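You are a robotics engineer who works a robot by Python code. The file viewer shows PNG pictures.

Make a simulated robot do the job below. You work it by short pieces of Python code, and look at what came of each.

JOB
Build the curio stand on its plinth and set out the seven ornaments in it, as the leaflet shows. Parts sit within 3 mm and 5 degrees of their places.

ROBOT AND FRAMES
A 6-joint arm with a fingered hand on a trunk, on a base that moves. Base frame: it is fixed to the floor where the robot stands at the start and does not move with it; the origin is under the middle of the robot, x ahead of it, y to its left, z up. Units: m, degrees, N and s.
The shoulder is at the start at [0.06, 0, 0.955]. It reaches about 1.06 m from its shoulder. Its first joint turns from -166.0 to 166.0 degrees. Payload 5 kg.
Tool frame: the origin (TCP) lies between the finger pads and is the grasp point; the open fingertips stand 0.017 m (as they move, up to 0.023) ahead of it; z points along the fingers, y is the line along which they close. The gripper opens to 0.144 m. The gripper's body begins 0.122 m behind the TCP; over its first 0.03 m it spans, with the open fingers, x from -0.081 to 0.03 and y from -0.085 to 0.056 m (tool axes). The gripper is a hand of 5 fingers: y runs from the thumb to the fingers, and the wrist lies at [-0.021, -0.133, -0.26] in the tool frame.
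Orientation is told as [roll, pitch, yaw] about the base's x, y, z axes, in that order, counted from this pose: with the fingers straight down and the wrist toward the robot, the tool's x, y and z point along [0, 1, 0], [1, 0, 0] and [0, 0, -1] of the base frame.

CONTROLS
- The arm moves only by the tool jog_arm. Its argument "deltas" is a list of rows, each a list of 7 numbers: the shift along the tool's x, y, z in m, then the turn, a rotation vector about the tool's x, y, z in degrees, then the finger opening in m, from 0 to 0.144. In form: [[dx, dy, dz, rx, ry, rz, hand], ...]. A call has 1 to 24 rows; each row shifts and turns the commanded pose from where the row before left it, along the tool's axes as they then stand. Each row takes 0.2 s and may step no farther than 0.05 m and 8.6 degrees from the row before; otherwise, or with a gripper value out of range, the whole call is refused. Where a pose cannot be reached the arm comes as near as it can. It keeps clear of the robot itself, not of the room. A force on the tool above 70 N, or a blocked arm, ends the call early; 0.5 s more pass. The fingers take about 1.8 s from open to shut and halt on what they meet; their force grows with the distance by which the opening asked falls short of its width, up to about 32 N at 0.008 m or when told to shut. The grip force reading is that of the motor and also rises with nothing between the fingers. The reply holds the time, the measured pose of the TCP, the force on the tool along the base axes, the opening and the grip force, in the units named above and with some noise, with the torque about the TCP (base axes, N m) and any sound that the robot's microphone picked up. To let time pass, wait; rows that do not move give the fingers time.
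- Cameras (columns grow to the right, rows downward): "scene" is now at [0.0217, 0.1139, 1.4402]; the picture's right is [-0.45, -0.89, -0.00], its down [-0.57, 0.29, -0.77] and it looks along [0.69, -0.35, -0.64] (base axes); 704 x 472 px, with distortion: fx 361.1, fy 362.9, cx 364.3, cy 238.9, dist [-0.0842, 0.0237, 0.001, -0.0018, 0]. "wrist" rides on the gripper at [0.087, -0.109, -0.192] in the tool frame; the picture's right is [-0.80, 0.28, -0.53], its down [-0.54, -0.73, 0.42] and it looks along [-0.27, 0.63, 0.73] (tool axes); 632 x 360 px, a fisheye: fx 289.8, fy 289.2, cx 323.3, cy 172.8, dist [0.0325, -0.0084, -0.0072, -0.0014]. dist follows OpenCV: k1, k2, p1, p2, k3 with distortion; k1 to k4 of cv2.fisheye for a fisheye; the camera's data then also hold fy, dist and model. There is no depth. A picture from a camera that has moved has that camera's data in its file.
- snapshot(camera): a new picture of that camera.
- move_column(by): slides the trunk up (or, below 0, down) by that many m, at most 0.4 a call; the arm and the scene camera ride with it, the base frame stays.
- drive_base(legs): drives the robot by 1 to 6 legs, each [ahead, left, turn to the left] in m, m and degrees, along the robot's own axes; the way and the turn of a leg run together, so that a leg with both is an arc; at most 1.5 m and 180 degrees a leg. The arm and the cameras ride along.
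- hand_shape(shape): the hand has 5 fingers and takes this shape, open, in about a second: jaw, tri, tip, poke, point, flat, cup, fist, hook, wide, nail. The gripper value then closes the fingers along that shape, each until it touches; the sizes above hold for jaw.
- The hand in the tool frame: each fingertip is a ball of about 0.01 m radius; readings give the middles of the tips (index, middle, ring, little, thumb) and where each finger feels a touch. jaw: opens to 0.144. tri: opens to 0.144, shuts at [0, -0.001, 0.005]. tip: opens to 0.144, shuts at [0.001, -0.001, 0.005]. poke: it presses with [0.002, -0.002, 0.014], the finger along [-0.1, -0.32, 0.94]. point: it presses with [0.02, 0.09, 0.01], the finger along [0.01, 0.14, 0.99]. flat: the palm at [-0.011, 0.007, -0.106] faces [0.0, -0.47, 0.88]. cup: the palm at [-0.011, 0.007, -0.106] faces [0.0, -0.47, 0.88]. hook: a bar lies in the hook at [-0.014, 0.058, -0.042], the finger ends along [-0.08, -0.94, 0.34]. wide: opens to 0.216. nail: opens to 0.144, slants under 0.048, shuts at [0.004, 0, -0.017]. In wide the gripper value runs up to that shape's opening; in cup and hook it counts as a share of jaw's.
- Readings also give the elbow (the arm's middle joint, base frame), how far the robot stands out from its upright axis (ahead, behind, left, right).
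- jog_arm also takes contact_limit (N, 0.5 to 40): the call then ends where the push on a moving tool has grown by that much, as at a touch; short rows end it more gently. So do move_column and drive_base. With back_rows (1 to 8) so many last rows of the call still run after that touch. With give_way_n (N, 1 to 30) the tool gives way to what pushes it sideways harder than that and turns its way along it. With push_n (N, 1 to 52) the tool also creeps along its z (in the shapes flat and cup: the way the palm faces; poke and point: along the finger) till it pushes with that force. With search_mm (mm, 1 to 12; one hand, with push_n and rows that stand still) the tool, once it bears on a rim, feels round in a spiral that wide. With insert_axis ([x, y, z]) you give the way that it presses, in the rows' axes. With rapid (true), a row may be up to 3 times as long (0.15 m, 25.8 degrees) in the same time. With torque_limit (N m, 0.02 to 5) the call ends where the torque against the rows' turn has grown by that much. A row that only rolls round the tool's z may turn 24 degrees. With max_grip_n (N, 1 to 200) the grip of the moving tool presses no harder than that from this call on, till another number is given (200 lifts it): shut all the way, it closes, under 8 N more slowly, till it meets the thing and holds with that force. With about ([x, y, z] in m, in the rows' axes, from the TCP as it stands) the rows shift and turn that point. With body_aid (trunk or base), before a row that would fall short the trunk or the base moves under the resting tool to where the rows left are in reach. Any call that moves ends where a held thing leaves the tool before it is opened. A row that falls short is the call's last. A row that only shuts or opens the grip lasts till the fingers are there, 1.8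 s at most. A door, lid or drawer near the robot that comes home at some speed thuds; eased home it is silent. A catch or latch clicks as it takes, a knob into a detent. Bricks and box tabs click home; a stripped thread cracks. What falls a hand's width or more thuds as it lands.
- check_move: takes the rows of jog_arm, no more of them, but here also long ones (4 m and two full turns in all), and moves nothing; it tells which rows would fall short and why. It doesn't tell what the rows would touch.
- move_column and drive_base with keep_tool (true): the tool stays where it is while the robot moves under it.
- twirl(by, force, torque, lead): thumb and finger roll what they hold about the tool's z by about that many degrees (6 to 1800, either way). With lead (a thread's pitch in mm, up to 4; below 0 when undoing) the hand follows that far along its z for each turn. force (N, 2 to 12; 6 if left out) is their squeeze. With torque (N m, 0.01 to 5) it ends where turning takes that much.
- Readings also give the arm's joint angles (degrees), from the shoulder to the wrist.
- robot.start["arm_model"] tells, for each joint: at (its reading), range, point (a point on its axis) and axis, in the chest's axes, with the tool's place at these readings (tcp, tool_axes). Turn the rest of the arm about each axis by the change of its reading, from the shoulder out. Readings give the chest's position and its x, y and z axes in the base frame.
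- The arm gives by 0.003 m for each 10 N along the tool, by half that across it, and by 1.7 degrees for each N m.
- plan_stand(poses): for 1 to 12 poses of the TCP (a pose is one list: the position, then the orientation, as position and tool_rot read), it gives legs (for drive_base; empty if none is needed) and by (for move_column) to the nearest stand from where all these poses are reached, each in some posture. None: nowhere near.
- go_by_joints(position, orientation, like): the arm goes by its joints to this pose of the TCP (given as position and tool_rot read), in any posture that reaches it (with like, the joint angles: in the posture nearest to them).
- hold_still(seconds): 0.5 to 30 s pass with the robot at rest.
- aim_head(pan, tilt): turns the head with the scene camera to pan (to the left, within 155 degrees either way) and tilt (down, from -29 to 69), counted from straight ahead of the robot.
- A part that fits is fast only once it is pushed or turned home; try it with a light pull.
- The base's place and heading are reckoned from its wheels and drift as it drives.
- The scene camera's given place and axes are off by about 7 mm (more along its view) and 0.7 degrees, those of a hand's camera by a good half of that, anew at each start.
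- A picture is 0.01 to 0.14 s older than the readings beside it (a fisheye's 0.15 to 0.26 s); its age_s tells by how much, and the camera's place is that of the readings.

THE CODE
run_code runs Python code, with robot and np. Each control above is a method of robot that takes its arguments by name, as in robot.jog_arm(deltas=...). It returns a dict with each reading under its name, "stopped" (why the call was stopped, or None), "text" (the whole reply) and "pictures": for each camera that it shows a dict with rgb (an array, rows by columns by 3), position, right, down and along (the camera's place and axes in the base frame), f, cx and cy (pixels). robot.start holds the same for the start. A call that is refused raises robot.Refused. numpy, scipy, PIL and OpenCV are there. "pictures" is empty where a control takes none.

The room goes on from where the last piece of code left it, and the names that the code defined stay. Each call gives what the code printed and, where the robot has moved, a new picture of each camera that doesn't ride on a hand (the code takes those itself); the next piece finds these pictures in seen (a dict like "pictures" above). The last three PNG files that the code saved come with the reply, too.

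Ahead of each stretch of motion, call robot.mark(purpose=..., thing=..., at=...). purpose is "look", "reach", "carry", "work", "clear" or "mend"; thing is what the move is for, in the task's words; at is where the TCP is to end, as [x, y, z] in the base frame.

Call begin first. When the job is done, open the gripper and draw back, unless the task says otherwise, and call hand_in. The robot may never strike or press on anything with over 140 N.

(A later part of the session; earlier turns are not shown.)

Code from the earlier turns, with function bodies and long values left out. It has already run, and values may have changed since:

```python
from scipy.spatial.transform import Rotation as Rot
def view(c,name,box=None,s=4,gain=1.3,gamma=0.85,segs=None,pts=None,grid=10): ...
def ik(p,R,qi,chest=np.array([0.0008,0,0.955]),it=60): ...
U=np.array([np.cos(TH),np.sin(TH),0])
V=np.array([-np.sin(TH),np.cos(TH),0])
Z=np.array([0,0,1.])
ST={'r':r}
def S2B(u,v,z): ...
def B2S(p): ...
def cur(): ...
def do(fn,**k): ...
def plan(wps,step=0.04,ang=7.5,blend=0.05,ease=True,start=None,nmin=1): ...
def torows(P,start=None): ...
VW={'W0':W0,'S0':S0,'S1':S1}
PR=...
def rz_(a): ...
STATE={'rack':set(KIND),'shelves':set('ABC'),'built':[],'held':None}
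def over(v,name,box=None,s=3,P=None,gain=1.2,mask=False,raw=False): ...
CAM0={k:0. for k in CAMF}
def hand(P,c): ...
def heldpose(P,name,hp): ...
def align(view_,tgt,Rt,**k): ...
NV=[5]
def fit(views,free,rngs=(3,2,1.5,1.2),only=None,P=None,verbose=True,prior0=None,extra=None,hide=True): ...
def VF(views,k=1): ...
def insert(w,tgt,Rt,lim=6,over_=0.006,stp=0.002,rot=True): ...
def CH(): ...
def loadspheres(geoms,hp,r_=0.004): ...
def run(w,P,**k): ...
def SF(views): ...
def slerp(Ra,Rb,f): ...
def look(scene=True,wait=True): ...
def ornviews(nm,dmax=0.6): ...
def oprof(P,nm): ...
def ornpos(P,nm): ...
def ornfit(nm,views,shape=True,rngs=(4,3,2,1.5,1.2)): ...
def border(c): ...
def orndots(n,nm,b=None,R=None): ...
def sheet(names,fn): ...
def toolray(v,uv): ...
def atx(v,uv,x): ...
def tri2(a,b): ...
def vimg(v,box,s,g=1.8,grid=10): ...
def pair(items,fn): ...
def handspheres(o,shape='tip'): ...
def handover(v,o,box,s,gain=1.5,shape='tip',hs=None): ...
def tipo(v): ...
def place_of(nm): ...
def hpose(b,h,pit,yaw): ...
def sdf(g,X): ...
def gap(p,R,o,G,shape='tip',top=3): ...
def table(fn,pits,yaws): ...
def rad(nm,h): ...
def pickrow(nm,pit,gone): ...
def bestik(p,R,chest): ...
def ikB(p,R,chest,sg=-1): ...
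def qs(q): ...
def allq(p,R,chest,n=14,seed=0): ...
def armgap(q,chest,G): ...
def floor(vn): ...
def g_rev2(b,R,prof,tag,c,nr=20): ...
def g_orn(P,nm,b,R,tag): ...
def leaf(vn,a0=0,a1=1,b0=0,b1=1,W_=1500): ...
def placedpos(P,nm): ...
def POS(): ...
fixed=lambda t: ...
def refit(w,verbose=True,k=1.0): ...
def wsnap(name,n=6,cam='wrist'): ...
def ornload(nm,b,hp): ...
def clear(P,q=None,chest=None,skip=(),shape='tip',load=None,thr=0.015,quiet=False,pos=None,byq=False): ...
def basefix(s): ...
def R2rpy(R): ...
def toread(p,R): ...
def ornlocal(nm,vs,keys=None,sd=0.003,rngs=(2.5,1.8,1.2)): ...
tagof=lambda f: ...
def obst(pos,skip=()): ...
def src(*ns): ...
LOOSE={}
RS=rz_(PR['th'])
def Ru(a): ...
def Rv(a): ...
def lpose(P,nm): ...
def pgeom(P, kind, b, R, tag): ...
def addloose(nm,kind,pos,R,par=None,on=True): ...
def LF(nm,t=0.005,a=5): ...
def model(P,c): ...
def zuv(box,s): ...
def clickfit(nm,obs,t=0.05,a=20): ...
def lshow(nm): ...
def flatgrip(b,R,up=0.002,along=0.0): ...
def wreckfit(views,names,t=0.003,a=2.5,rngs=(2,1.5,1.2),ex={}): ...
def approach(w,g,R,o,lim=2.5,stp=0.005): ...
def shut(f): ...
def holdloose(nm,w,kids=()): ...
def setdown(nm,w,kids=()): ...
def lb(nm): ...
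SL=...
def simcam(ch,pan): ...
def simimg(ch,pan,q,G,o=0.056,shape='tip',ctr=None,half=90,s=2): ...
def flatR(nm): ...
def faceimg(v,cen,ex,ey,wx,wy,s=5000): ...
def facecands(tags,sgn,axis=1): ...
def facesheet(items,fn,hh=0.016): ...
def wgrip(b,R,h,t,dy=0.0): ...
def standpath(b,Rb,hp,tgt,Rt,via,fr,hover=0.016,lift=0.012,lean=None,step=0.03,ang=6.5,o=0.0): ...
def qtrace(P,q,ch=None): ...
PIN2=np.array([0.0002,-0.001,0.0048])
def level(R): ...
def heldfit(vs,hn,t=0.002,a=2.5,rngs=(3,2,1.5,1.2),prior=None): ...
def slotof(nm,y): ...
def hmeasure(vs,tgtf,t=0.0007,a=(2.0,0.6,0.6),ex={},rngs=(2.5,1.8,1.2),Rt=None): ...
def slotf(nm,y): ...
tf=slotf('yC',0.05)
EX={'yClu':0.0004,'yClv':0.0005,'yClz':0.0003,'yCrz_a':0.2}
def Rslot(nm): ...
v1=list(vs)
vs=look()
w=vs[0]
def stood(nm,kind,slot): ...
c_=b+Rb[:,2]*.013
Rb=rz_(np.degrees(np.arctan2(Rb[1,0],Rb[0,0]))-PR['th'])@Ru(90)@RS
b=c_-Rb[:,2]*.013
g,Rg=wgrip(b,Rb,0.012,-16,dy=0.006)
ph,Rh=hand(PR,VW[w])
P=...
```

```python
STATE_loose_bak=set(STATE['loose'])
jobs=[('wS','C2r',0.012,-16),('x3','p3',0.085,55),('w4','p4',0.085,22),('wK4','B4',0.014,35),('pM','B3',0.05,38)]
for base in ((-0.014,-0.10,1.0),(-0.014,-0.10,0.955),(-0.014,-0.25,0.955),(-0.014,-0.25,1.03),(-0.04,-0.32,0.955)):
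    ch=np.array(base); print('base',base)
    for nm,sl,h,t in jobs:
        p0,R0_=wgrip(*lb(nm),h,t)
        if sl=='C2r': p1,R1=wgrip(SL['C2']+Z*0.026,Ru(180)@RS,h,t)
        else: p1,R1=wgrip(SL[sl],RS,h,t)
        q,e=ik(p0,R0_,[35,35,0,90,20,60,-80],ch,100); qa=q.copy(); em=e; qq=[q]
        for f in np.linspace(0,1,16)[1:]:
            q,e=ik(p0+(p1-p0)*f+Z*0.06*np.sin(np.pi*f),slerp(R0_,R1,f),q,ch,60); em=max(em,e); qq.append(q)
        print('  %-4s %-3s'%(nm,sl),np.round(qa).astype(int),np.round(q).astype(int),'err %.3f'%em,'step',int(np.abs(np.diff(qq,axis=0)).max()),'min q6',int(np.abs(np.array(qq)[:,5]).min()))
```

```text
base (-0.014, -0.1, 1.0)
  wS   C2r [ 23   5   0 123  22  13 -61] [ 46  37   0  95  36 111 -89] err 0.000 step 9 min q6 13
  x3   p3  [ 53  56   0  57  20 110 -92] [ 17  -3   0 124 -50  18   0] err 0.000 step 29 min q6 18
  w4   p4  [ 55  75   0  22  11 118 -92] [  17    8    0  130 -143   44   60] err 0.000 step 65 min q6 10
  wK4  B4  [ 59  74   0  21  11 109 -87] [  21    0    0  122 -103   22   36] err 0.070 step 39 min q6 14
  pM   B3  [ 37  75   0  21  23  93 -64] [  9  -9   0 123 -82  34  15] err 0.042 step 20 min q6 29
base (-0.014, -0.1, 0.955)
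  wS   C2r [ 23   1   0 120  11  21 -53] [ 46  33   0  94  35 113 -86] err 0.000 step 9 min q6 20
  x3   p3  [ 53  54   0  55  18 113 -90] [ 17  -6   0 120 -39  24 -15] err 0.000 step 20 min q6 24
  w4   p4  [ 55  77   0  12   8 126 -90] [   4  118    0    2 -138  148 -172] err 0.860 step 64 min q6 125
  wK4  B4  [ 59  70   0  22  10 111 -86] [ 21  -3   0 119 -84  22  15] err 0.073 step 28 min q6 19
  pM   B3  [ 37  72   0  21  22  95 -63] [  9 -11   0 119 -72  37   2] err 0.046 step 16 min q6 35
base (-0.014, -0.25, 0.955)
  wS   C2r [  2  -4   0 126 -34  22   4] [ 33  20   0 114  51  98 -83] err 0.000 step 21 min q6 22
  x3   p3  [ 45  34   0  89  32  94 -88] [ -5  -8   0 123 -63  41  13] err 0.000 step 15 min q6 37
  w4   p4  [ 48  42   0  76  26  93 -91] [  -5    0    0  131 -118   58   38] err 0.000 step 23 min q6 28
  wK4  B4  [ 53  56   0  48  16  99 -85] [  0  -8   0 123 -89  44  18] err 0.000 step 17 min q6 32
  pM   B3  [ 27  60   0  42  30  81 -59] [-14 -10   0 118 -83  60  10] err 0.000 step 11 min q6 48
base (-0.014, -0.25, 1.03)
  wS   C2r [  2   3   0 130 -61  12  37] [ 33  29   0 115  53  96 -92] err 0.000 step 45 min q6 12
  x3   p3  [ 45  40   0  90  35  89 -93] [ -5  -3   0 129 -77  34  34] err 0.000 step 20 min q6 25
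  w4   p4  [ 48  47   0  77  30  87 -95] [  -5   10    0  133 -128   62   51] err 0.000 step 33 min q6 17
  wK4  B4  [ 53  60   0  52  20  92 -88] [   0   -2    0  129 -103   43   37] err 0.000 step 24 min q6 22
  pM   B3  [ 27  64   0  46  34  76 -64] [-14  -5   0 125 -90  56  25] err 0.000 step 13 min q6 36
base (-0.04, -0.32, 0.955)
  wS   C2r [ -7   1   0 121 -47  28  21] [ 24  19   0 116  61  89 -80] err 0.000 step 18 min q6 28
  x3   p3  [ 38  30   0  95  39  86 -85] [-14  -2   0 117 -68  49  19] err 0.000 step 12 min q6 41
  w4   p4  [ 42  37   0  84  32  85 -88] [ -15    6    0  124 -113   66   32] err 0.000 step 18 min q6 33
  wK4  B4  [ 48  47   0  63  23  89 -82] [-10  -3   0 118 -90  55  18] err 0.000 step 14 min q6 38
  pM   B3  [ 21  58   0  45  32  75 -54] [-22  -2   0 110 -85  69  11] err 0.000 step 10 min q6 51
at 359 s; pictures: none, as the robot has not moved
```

```python
ph,Rh=hand(PR,VW[w]); ST['o']=0.074
P=plan([(ph-Rh[:,2]*0.085,Rh,0.074),(S2B(0.555,-0.165,1.125),slerp(Rh,Rg,0.6),0.072)],start=(ph,Rh),blend=0.03)
q,best,em=clear(P,shape='tip',thr=0.025)
robot.mark(purpose='clear',thing='tall upright',at=[float(x) for x in P[-1][0]])
r=do(robot.jog_arm,deltas=[[0]*6+[0.074]])
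run(w,P)
vs=look(); w=vs[0]
wreckfit(vs,['yU','yC'],t=0.001,a=1.0)
over(w,'a.png',None,2,gain=1.4)
ph,Rh=hand(PR,VW[w]); clear([(ph+np.array([0,-y,0]),Rh,0.072) for y in np.linspace(0,0.16,9)],shape='tip',thr=0.06)
```

```text
n 5 ik err 0.0000 q end [ -8  -8   0 118 -45  43   5] q4 117..129 q5 -74..-45 q6 41..49 q7 4..33 max step 13 | thumb/yU 10@0, index/yU 11@0
t 360.2 stop None S [ 0.5322 -0.1844  1.0299] rot [-33.7, 0.2, 5.0] F [-1.0, 0.1, 0.7] T [-0.01, -0.02, 0.01] open 0.0732 grip 0.0 q [-11.7, -4.4, 0.0, 130.4, -76.9, 39.2, 36.7]
    {'mean force': [0.03, 0.08, 0.21], "joints allow a turn about the tool's z of": [200.0, -10.0]}
t 361.9 stop None S [ 0.5536 -0.1616  1.1225] rot [-23.2, 0.5, 5.1] F [-0.8, -0.2, -1.0] T [0.01, 0.01, -0.01] open 0.0726 grip 0.0 q [-8.2, -8.3, 0.0, 117.5, -45.9, 44.2, 5.2]
    {"joints allow a turn about the tool's z of": [150.0, -120.0]}
W121:916/0.34 extra  
   scores [578, 578] corr [ 1.7  3.5 -0.8  0.4 -0.6 -0.6]
   yU T at [ 532.1 -188.4 1003.9] x [1.    0.011 0.004] y [-0.011  1.    -0.001] z [-0.004  0.001  1.   ]
   yC C at [ 532.5 -238.4  948.3] x [ 1.     0.003 -0.005] y [-0.003  1.     0.   ] z [ 0.005 -0.     1.   ]
n 9 ik err 0.0000 q end [ 15  -7   0 116 -19  34 -30] q4 115..117 q5 -45..-19 q6 33..44 q7 -29..4 max step 5 | thumb/yUt 45@1, thumb/yU 48@1
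at 362 s; pictures: scene, a.png
```

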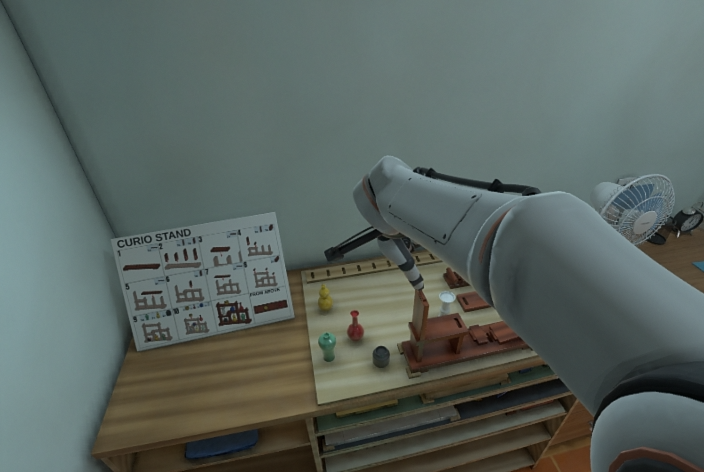

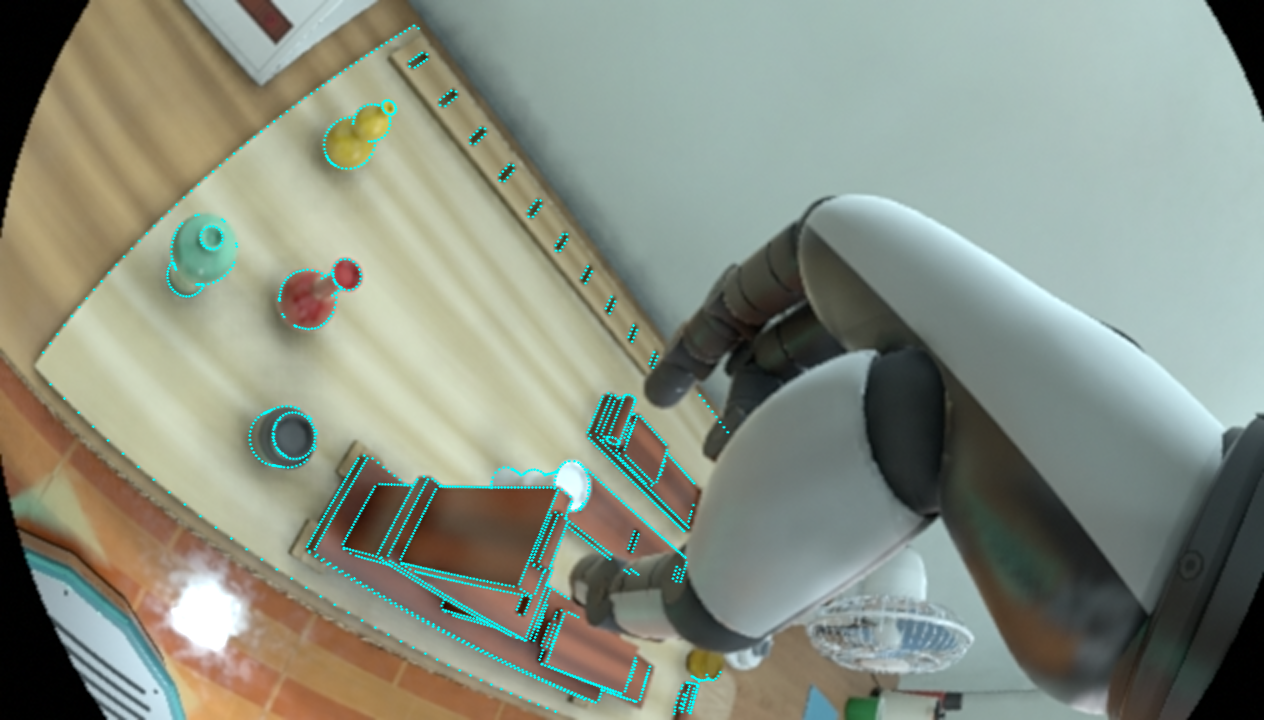

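```python
robot.mark(purpose='mend',thing='fallen short upright',at=[float(x) for x in g])
r=do(robot.drive_base,legs=[[0,-0.16,0]])
ST['r']=robot.hold_still(seconds=0.5); print(ST['r']['robot x, y, heading'],ST['r']['chest position'])
NV[0]+=1; s='S%d'%NV[0]; wsnap(s,cam='scene'); basefix(s)
vs=look(wait=False); w=vs[0]; ph,Rh=hand(PR,VW[w]); print(B2S(ph))
over(w,'a.png',None,2,gain=1.4)
```

```text
t 364.1 stop None S [ 0.5399 -0.319   1.123 ] rot [-23.2, 0.4, 5.1] F [-0.2, -1.3, 0.3] T [0.01, 0.0, 0.02] open 0.0726 grip 0.1 q [-8.5, -8.8, 0.0, 117.9, -46.5, 44.4, 5.7]
[-0.0172, -0.2519, 0.1] [-0.0131, -0.2573, 1.1144]
S122:788/0.23 extra  
rot deg [-0.04  0.05 -0.06] shift at stand mm [ 1.3 -0.5  0.6]
W123:1272/0.33 extra  
   scores [829, 831] corr [-1.1  2.1  0.3 -0.1 -2.   0.4]
[ 0.5427 -0.3206  1.1249]
at 365 s; pictures: scene, a.png
```

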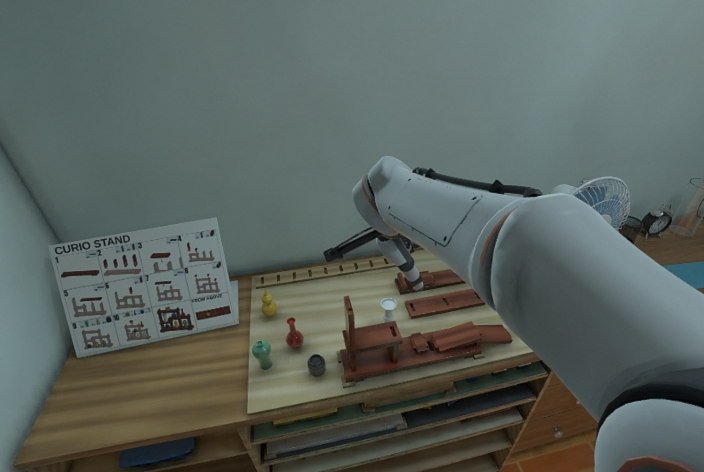

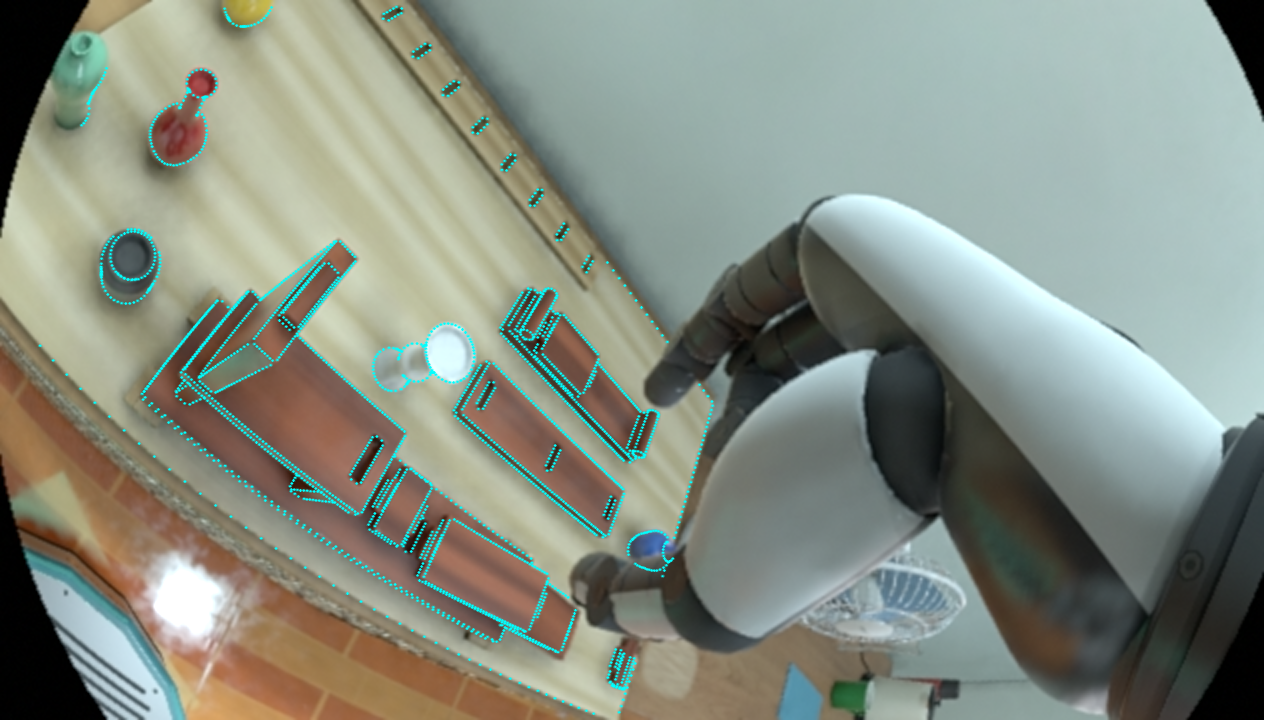

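```python
wreckfit(['W108','W110','W111','W115',w,vs[1]],['wS'],t=0.002,a=1.0)
def flatS():
    b,Rb=lb('wS'); c_=b+Rb[:,2]*.013; c_[2]=0.8641+0.006; Rb=rz_(np.degrees(np.arctan2(Rb[1,0],Rb[0,0]))-PR['th'])@Ru(90)@RS; return c_-Rb[:,2]*.013,Rb
b,Rb=flatS(); g,Rg=wgrip(b,Rb,0.0125,-12,dy=0.006); ph,Rh=hand(PR,VW[w])
P=plan([(g+Z*0.205,Rg,0.07)],start=(ph,Rh)); q,best,em=clear(P,shape='tip',thr=0.03)
for dz in (0.05,0.10,0.13,0.158):
    ch=CH()-Z*dz; print(dz,end=' '); clear([(g+Z*(0.205-dz),Rg,0.07)],q=q,chest=ch,shape='tip',thr=0.03)
run(w,P)
r=do(robot.move_column,by=-0.158)
vs=look(); w=vs[0]; print(CH())
wreckfit(['W108','W110','W111','W115']+vs,['wS'],t=0.002,a=1.0)
b,Rb=flatS(); g,Rg=wgrip(b,Rb,0.0125,-12,dy=0.006); ph,Rh=hand(PR,VW[w]); print(np.round(B2S(ph-g)*1e3,1),np.round(np.degrees(Rot.from_matrix(Rg.T@Rh).as_rotvec()),2))
over(w,'a.png',(150,100,420,340),4,gain=1.5)
```

```text
wS S at [ 543.5 -361.2  870.7] x [ 1.    -0.006  0.017] y [-0.017  0.012  1.   ] z [-0.006 -1.     0.012]
n 3 ik err 0.0000 q end [  5  -6   0 119 -16  33 -17] q4 118..119 q5 -39..-16 q6 33..40 q7 -16..1 max step 15 | 
0.05 n 1 ik err 0.0000 q end [  5  -6   0 119 -16  33 -17] q4 119..119 q5 -16..-16 q6 33..33 q7 -16..-16 max step 0 | 
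0.1 n 1 ik err 0.0000 q end [  5  -6   0 119 -16  33 -17] q4 119..119 q5 -16..-16 q6 33..33 q7 -16..-16 max step 0 | 
0.13 n 1 ik err 0.0000 q end [  5  -6   0 119 -16  33 -17] q4 119..119 q5 -16..-16 q6 33..33 q7 -16..-16 max step 0 | 
0.158 n 1 ik err 0.0000 q end [  5  -6   0 119 -16  33 -17] q4 119..119 q5 -16..-16 q6 33..33 q7 -16..-16 max step 0 | 
t 366.3 stop None S [ 0.5419 -0.3538  1.0839] rot [-11.9, 0.0, 4.9] F [0.4, 0.0, -0.1] T [-0.03, 0.01, -0.01] open 0.069 grip 0.0 q [4.3, -7.0, 0.0, 120.2, -16.9, 33.0, -15.4]
    {"joints allow a turn about the tool's z of": [0.0, 0.0]}
t 368.8 stop None S [ 0.5416 -0.3554  0.9263] rot [-11.9, 0.1, 4.9] F [0.0, -0.7, -0.6] T [-0.03, 0.0, 0.02] open 0.0691 grip 0.1 q [4.4, -6.7, 0.0, 120.3, -16.9, 32.6, -15.3]
W124:1000/0.43 extra  
   scores [555, 555] corr [-0.7  0.3  0.4 -0.1 -1.6  0.1]
[-0.0152 -0.2583  0.9593]
   wS S at [ 543.4 -361.1  870.7] x [ 1.    -0.004  0.018] y [-0.018  0.001  1.   ] z [-0.004 -1.     0.   ]
[-0.9  2.5 46.7] [-0.   -0.02  0.13]
at 369 s; pictures: scene, a.png
```

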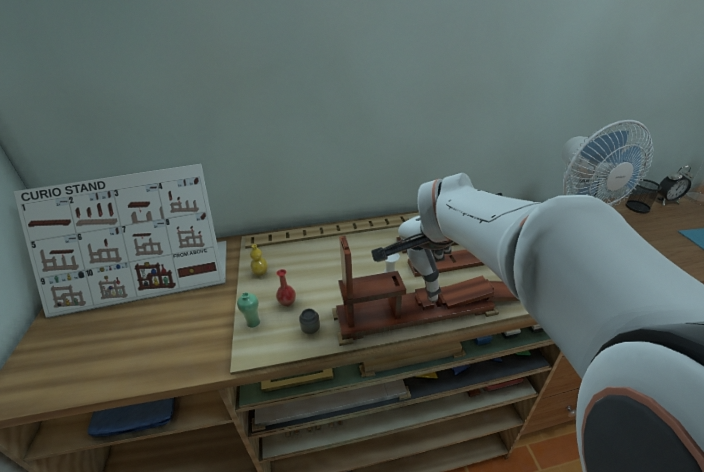

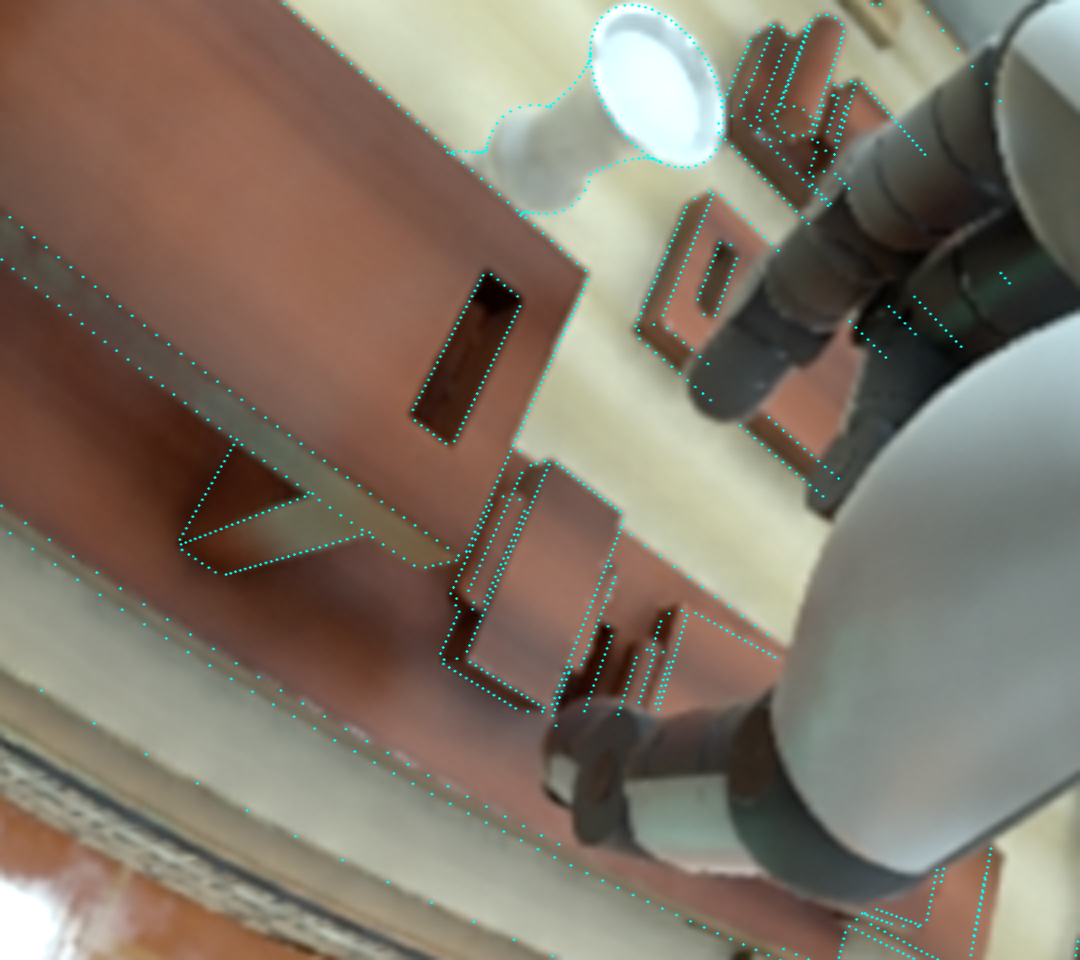

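```python
print(gap(g,Rg,0.066,obst(POS()),'tip',4))
ph,Rh=hand(PR,VW[w]); ST['o']=0.066
zs=[0.040,0.033,0.026,0.019,0.013,0.008,0.005,0.003,0.001,-0.001,-0.003]
r=do(robot.jog_arm,deltas=torows([(g+Z*z+U*0.0005,Rg,0.066) for z in zs],start=(ph,Rh)),contact_limit=2.0)
vs=look(); w=vs[0]; ph,Rh=hand(PR,VW[w]); print('pinch in part',np.round(Rb.T@(ph+Rh@PIN2-b)*1e3,1),ST['r']['mean force'],ST['r'].get('touch'),ST['r']['fingertips'])
pair([(w,(240,170,380,320),5),(vs[1],(400,270,470,330),10)],'a.png')
```

```text
[(np.float64(-1.1), 'thumbtip', 'plinth'), (np.float64(5.9), 'thumbtip', 'wS'), (np.float64(18.2), 'index', 'gu'), (np.float64(21.6), 'thumbtip', 'wSb')]
t 372.4 stop stopped in row 11: the force on the tool changed by as much as was asked; the commanded pose now lies on the row's line, as far along as the tool got S [ 0.5422 -0.3577  0.8807] rot [-11.9, 0.1, 4.9] F [0.0, 0.5, 0.2] T [0.02, -0.01, -0.03] open 0.0648 grip 0.0 q [4.8, -3.5, 0.0, 123.8, -16.5, 24.9, -11.6]
    {"joints allow a turn about the tool's z of": [0.0, 0.0], 'stopped in row 11': "the force on the tool changed by as much as was asked; the commanded pose now lies on the row's line, as far along as the tool got"}
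W125:867/0.52 extra  
   scores [430, 439] corr [-0.6  2.8 -0.   1.4 -1.5  0.6]
pinch in part [ 0.5  7.4 12.9] [-0.27, -0.27, 0.04] None [[0.0002, 0.0432, 0.007], [-0.0132, -0.0054, -0.0663], [-0.0353, -0.0096, -0.079], [-0.0509, -0.012, -0.0869], [-0.0001, -0.0443, 0.0035]]
at 373 s; pictures: scene, a.png
```

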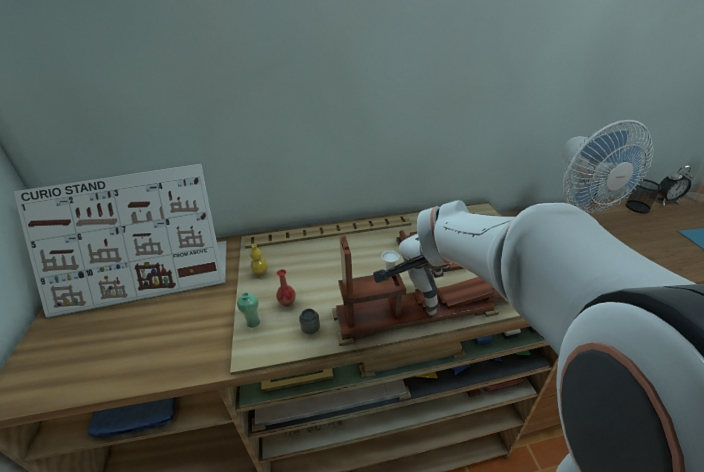

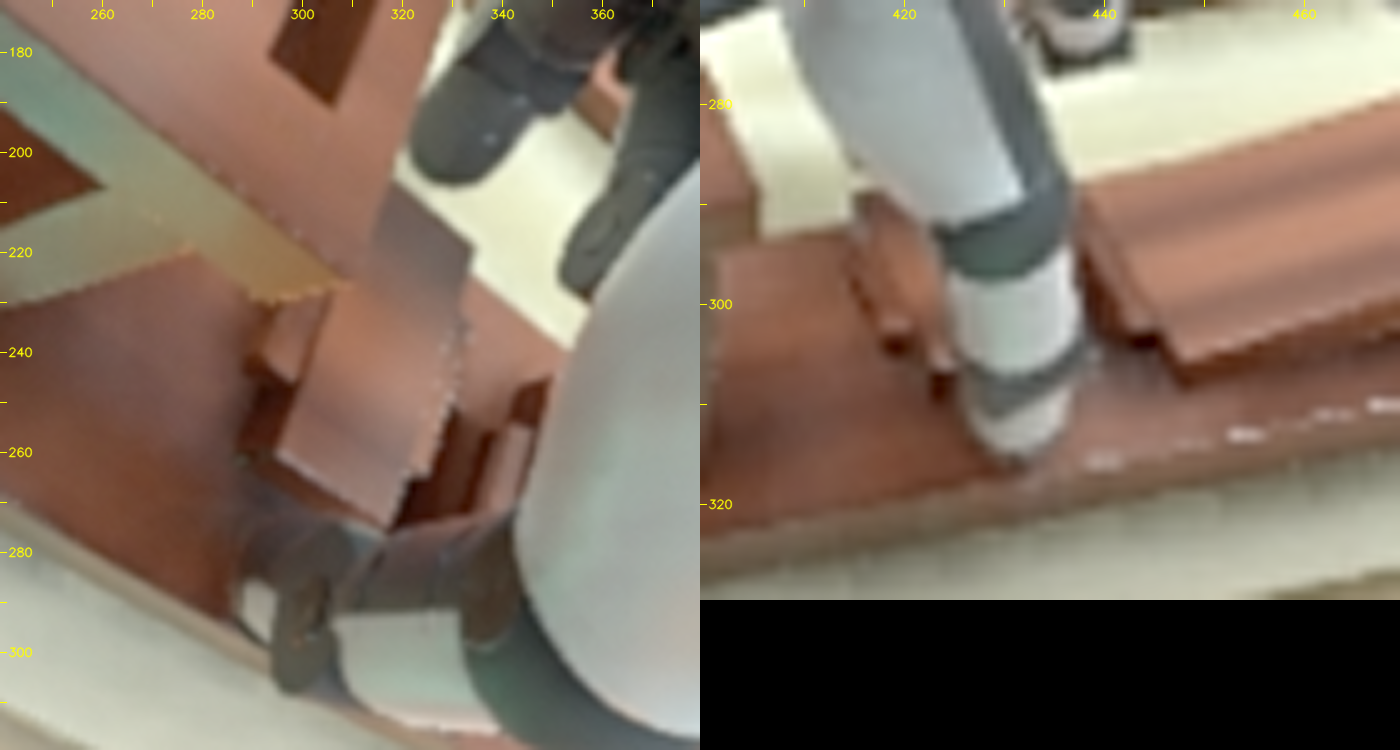

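```python
p,R=cur(); ax=[float(x) for x in R.T@-Z]
r=do(robot.jog_arm,deltas=[[0]*6+[0.066]]*3+[[0]*6+[0.0]]*2,push_n=3,insert_axis=ax,max_grip_n=14); ST['o']=0.0; print(r['fingertips'])
w0=w
vs=look(scene=False); w=vs[0]
LOOSE['wS']['R']=Rb@np.diag([1,-1,-1.]); c_=B2S(b+Rb[:,2]*.013); PR.update(wSlu=c_[0],wSlv=c_[1],wSlz=c_[2],wSru_a=0.,wSrv_a=0.,wSrz_a=0.)
hn=holdloose('wS',w)
ph,Rh=hand(PR,VW[w]); print('pinch in part',np.round(Rb.T@(ph+Rh@PIN2-b)*1e3,1))
p,R=cur(); r=do(robot.jog_arm,deltas=torows([(p+Z*d,R,0.) for d in (0.002,0.005,0.009,0.013)]))
vs=look(); w=vs[0]
pair([(w,(240,170,380,320),5),(vs[1],(400,270,470,330),10)],'a.png')
```

```text
t 375.2 stop None S [ 0.5412 -0.3581  0.881 ] rot [-11.9, 0.2, 4.9] F [-1.1, -0.6, 2.3] T [-0.01, 0.08, 0.02] open 0.0495 grip 14.5 q [4.7, -3.5, 0.0, 123.8, -16.8, 25.0, -11.4]
    {'mean force': [-0.97, 0.15, 2.99], 'touch': [[0.0008, 0.0262, 0.0063], None, None, None, [-0.0006, -0.0304, 0.0072]], "joints allow a turn about the tool's z of": [0.0, 0.0]}
[[0.0001, 0.0326, 0.0062], [-0.012, -0.0065, -0.0786], [-0.0354, -0.01, -0.0869], [-0.0512, -0.01, -0.0957], [-0.001, -0.0379, 0.0038]]
W126:850/0.50 extra  
   scores [414, 420] corr [-0.6  2.6 -0.2  1.4 -1.6  0.7]
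pinch in part [-0.1  6.9 12.3]
t 376.9 stop None S [ 0.5418 -0.3575  0.8925] rot [-12.0, 0.0, 4.8] F [-0.7, 0.1, -0.9] T [0.03, 0.03, 0.02] open 0.049 grip 14.4 q [4.7, -4.5, 0.0, 123.1, -16.5, 26.7, -12.6]
    {'touch': [[0.0005, 0.0258, 0.0057], None, None, None, [0.0003, -0.03, 0.0065]], "joints allow a turn about the tool's z of": [0.0, 0.0]}
W127:826/0.51 extra  
   scores [435, 435] corr [-0.3  0.3 -0.1  1.1 -1.7 -1.2]
at 377 s; pictures: scene, a.png
```

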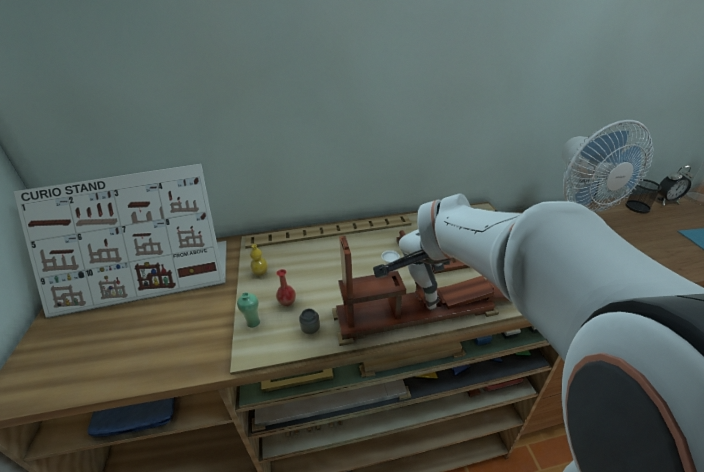

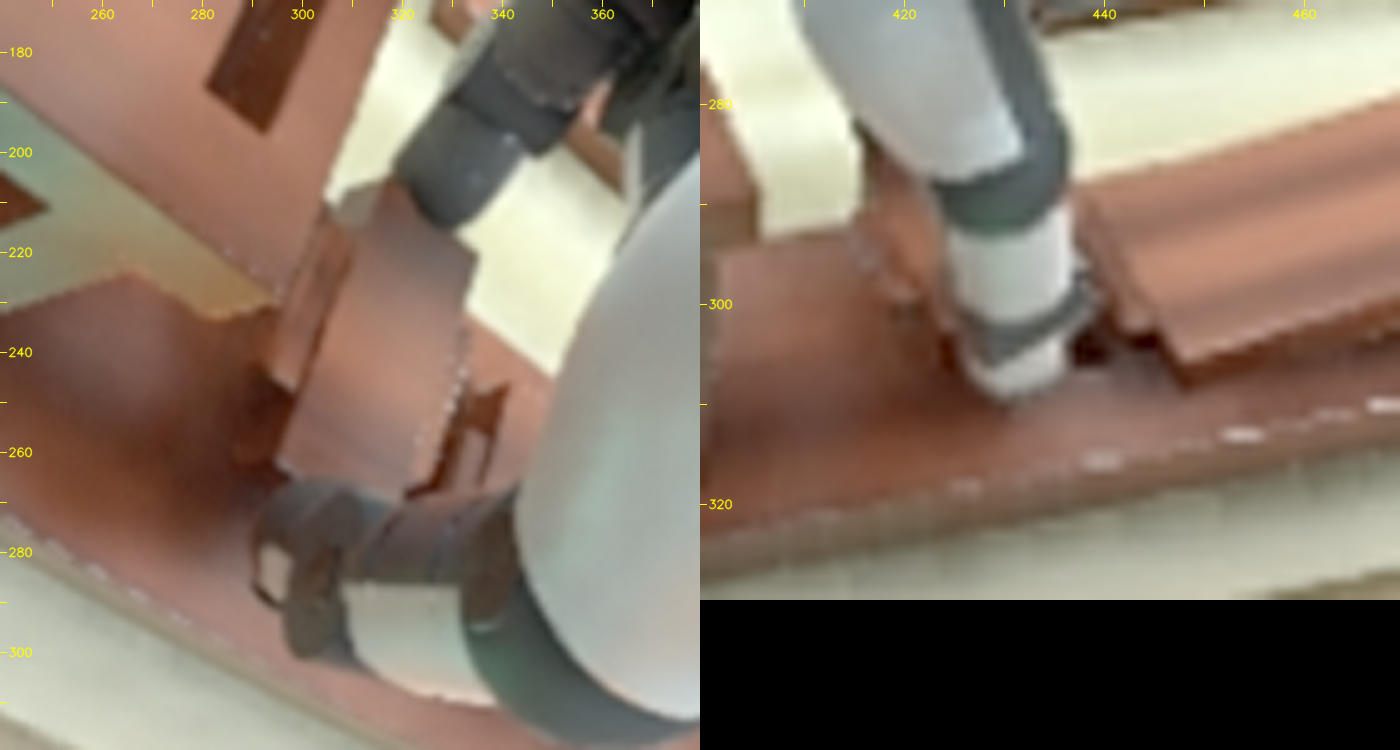

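```python
for nm in ('pB','pA'): PR[nm+'ru_a']=PR[nm+'rv_a']=0.; PR[nm+'lz']=0.8537
VS=['W108','W110','W112','W115','W116','W123','S123','W124','S124',w]
F={**SF([v for v in VS if v[0]=='S']),**VF([v for v in VS if v[0]=='W'])}
for nm in ('pB','pA','pM'): F.update({nm+'lu':.002,nm+'lv':.002,nm+'rz_a':1})
for nm in ('x3','w4'): F.update(LF(nm,.002,1.5))
F.update({**LF('yC',0.0005,0.2),**LF('yU',0.0007,0.5),**LF('y1',0.0005,0.3),**LF('y2',0.0005,0.3),'pK1ru_a':3,'pK3ru_a':3})
fit(VS,F,rngs=(2.5,1.8,1.2),prior0=CAM0,only=fixed)
heldfit(vs,hn,t=0.0012,a=2.0)
ph,Rh=hand(PR,VW[w]); b,Rb=heldpose(PR,hn,(ph,Rh)); print('pinch in part',np.round(Rb.T@(ph+Rh@PIN2-b)*1e3,1))
tf=slotf('yC',-0.05); tgt=tf(PR)
P2=standpath(b,Rb,(ph,Rh),tgt,RS,[S2B(0.536,-0.362,0.965),tgt+Z*0.030],[0.55,1.0],lift=0.006)
ld=loadspheres(ST['geom'](PR,b,Rb),(ph,Rh))
q,best,em=clear([(p,R,0.052) for p,R,o in P2],shape='tip',load=ld,thr=0.025)
over(w,'a.png',(240,170,380,320),7,gain=1.6)
```

```text
W108:1262/0.26 W110:1089/0.27 W112:698/0.32 W115:724/0.29 W116:742/0.27 W123:1300/0.34 S123:790/0.21 W124:1046/0.35 S124:661/0.22 W127:884/0.36 extra  pBlu 677.5±0.1, pBlv -489.7±0.1, pBrz_a 0.14±0.08, pAlu 776.0±0.1, pAlv -488.2±0.1, pArz_a 0.24±0.07, pMlu 775.9±0.2, pMlv -447.0±0.2, pMrz_a 0.93±0.31, x3lu 532.5±0.1, x3lv -455.7±0.1, x3lz 878.9±0.2, x3ru_a 3.46±0.19, x3rv_a -0.76±0.39, x3rz_a 0.71±0.15, w4lu 533.1±0.2, w4lv -552.0±0.5, w4lz 860.3±0.5, w4ru_a -0.01±0.40, w4rv_a -0.07±0.36, w4rz_a 0.24±0.23, yClu 532.6±0.1, yClv -238.3±0.1, yClz 948.2±0.1, yCru_a -0.02±0.11, yCrv_a 0.16±0.12, yCrz_a 0.16±0.08, yUlu 531.7±0.2, yUlv -188.6±0.1, yUlz 1003.6±0.3, yUru_a -0.13±0.08, yUrv_a -0.04±0.12, yUrz_a 0.28±0.11, y1lu 532.5±0.2, y1lv -187.9±0.2, y1lz 899.8±0.4, y1ru_a 0.27±0.23, y1rv_a -0.31±0.25, y1rz_a 0.10±0.28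, y2lu 532.4±0.2, y2lv -287.7±0.2, y2lz 899.6±0.5, y2ru_a -0.40±0.25, y2rv_a -0.12±0.25, y2rz_a 0.36±0.28, pK1ru_a 1.27±0.65, pK3ru_a 1.85±0.68
W127:956/0.37 S127:594/0.22 extra  g5x -1.6±0.5, g5y 0.4±0.8, g5z -0.3±0.5, g5u_a -1.38±0.78, g5v_a -0.93±0.49, g5z_a -0.48±0.63
pinch in part [ 1.5 -7.3 14. ]
n 18 ik err 0.0000 q end [ 33  23   0 113  51 102 -83] q4 106..122 q5 -16..50 q6 27..102 q7 -82..-12 max step 13 | load/yC 9@17, load/plinth 13@0, thumb/plinth 13@0, index/plinth 15@0, load/x3b 16@0, load/y2t 18@17, thumb/yC 18@17, load/x3 19@0, index/yC 20@17, load/y2 23@17, index/gu 24@0
at 377 s; pictures: a.png
```

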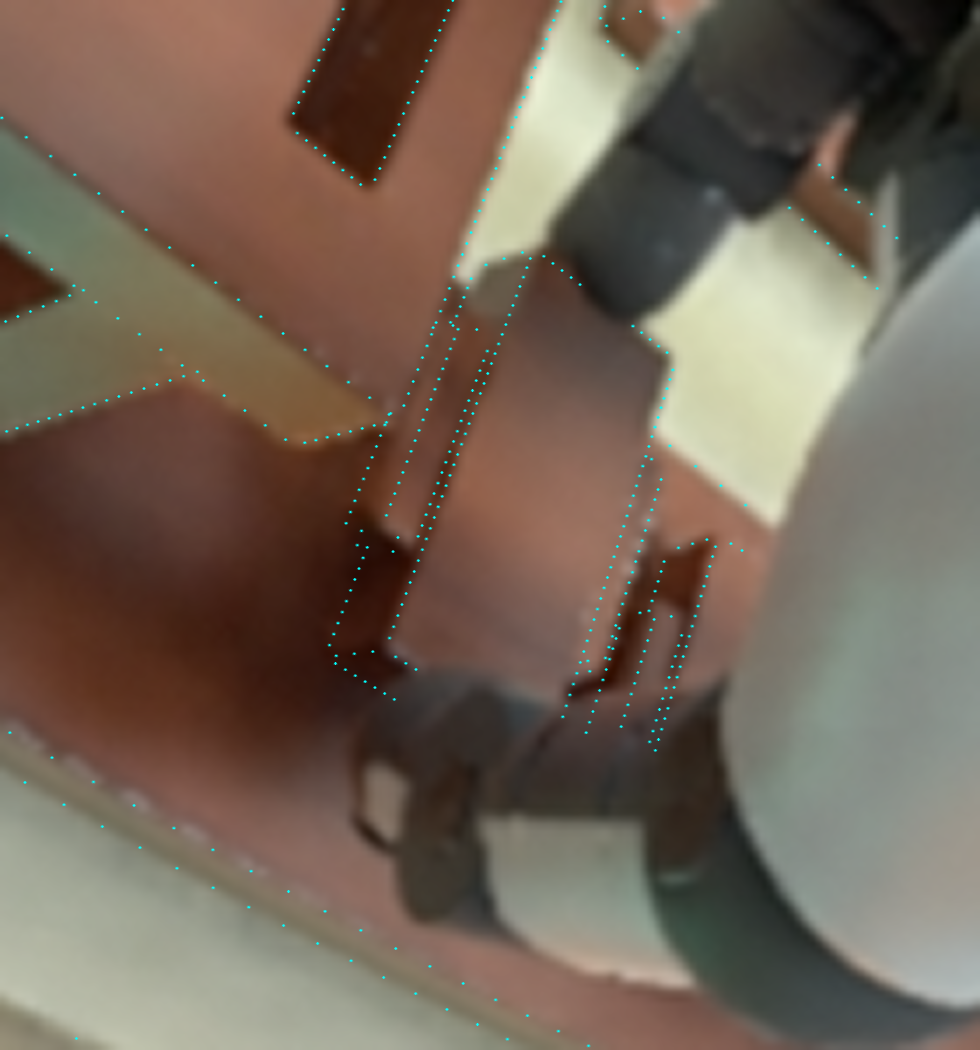

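```python
robot.mark(purpose='mend',thing='short upright into the short shelf',at=[float(x) for x in P2[-1][0]-Z*0.016])
run(w,P2)
v1=list(vs); vs=look(); w=vs[0]
hmeasure(vs,tf,t=0.001,a=(2.0,1.0,1.0),ex=EX)
over(w,'a.png',(240,170,380,320),7,gain=1.6); over(vs[1],'b.png',(360,250,450,320),12,gain=1.6,mask=True)
```

```text
t 381.4 stop None S [ 0.5331 -0.2981  0.9792] rot [79.6, 0.8, 6.0] F [-0.1, -0.8, -0.3] T [0.04, 0.0, 0.0] open 0.0482 grip 14.2 q [33.5, 22.1, 0.0, 113.2, 50.4, 102.7, -83.0]
    {'touch': [[0.0006, 0.0257, 0.0054], None, None, None, [0.0, -0.0301, 0.0071]], "joints allow a turn about the tool's z of": [130.0, -60.0]}
W128:792/0.26 extra  
   scores [544, 544] corr [-3.1  3.2 -0.2  0.3 -1.3  1.5]
W128:890/0.27 S128:734/0.23 extra  g5x -2.0±0.2, g5y 0.1±0.3, g5z 0.1±0.2, g5u_a -0.19±0.70, g5v_a -0.55±0.36, g5z_a -0.57±0.55, yClu 532.6±0.2, yClv -238.3±0.2, yClz 948.0±0.2, yCrz_a 0.11±0.14
  foot - slot mm [-0.46  0.78 16.57] ± [0.32 0.35 0.24] deg [ 1.2   0.64 -0.1 ]
at 382 s; pictures: scene, a.png, b.png
```

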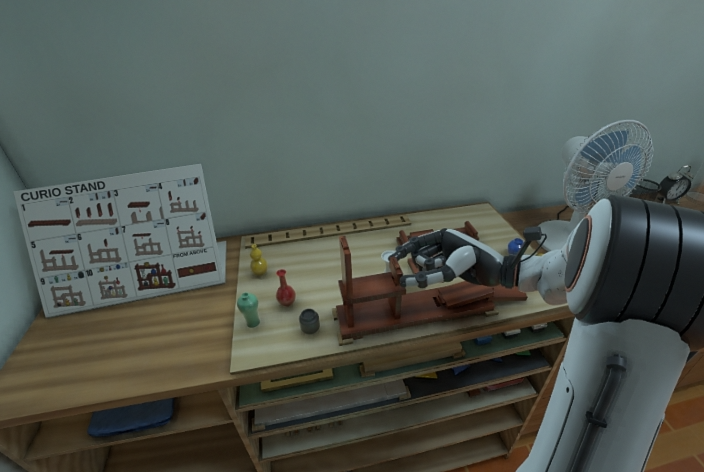

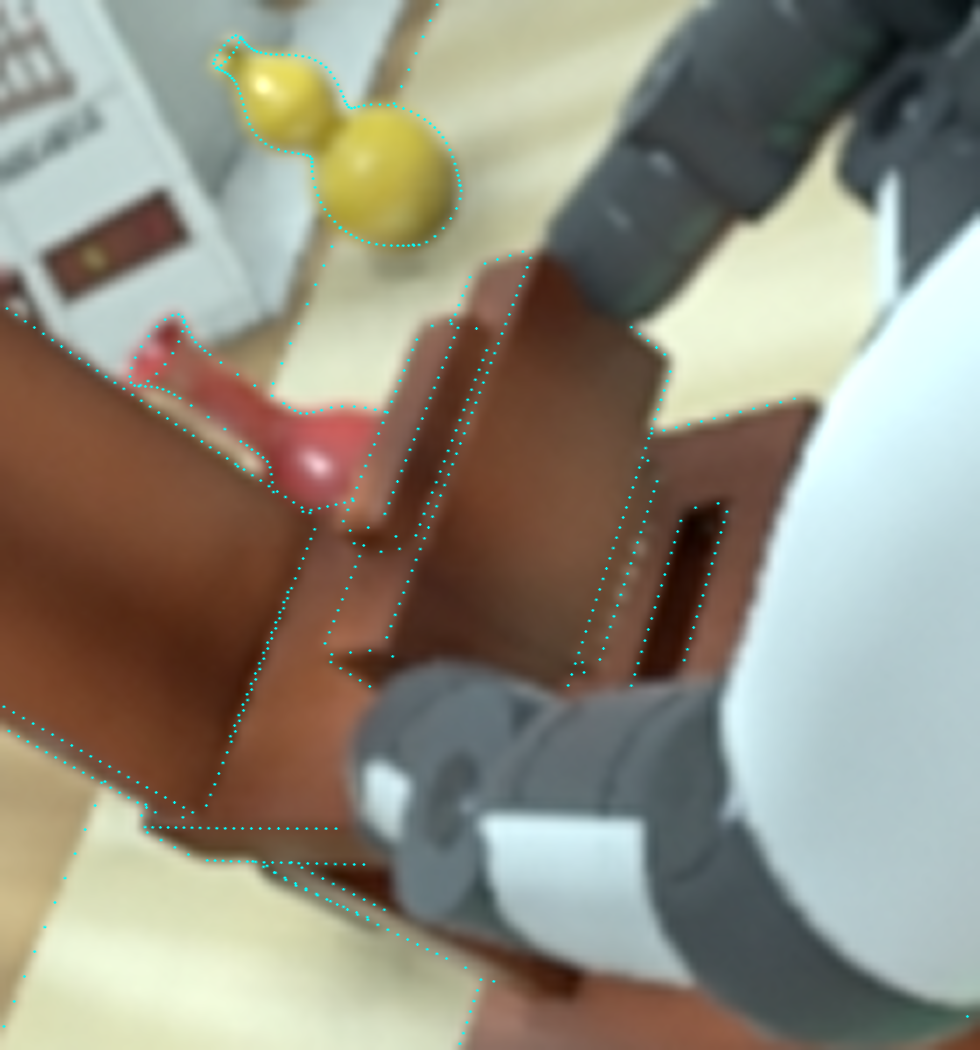

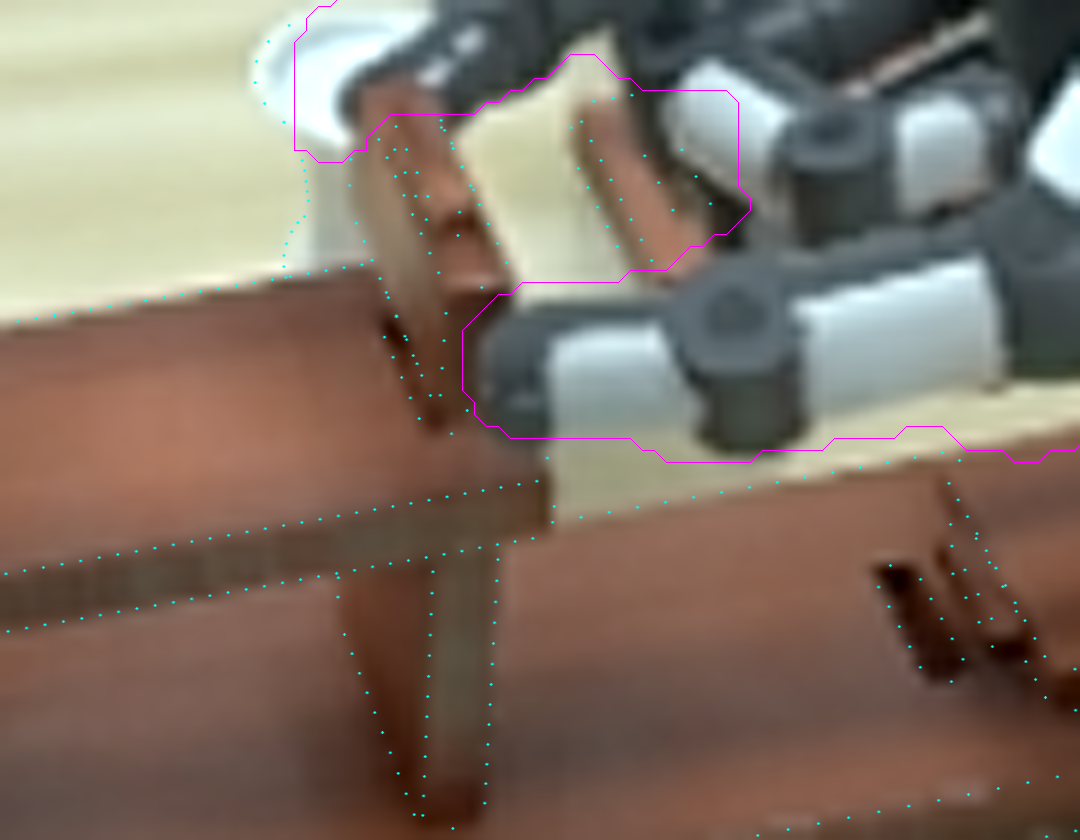

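```python
align(w,tf(PR)+Z*0.0088,slerp(heldpose(PR,hn,hand(PR,VW[w]))[1],Rslot('yC'),0.7),nmin=3)
v1=list(vs); vs=look(); w=vs[0]
f0=hmeasure(v1+vs,tf,t=0.0005,a=(0.8,0.5,0.5),ex=EX); print(ST['r']['opening'],ST['r']['touch'])
over(w,'a.png',(240,170,380,320),7,gain=1.6)
```

```text
t 382.8 stop None S [ 0.5349 -0.2992  0.9709] rot [78.9, 0.6, 6.6] F [0.9, 0.8, -0.9] T [-0.02, -0.02, -0.03] open 0.0482 grip 13.9 q [33.4, 23.0, 0.0, 112.6, 50.0, 102.6, -83.9]
    {'touch': [[0.0001, 0.0264, 0.0052], None, None, None, [0.0001, -0.0297, 0.0065]], "joints allow a turn about the tool's z of": [130.0, -60.0]}
    err mm [ 1.4 -0.5 -0.8] deg [0.25 0.14 0.46]
W129:822/0.27 extra  
   scores [561, 560] corr [-3.2  3.6  0.7  0.7 -0.3  1.5]
W128:886/0.28 S128:736/0.22 W129:922/0.28 S129:721/0.24 extra  g5x -2.1±0.1, g5y -0.1±0.2, g5z 0.2±0.1, g5u_a -0.53±0.40, g5v_a -0.33±0.23, g5z_a -0.50±0.33, yClu 532.6±0.1, yClv -238.2±0.2, yClz 947.8±0.1, yCrz_a 0.06±0.11
  foot - slot mm [ 0.27 -0.47  9.04] ± [0.24 0.26 0.2 ] deg [0.22 0.53 0.47]
0.048 [[-0.0005, 0.0252, 0.0061], None, None, None, [-0.0001, -0.03, 0.0076]]
at 383 s; pictures: scene, a.png
```

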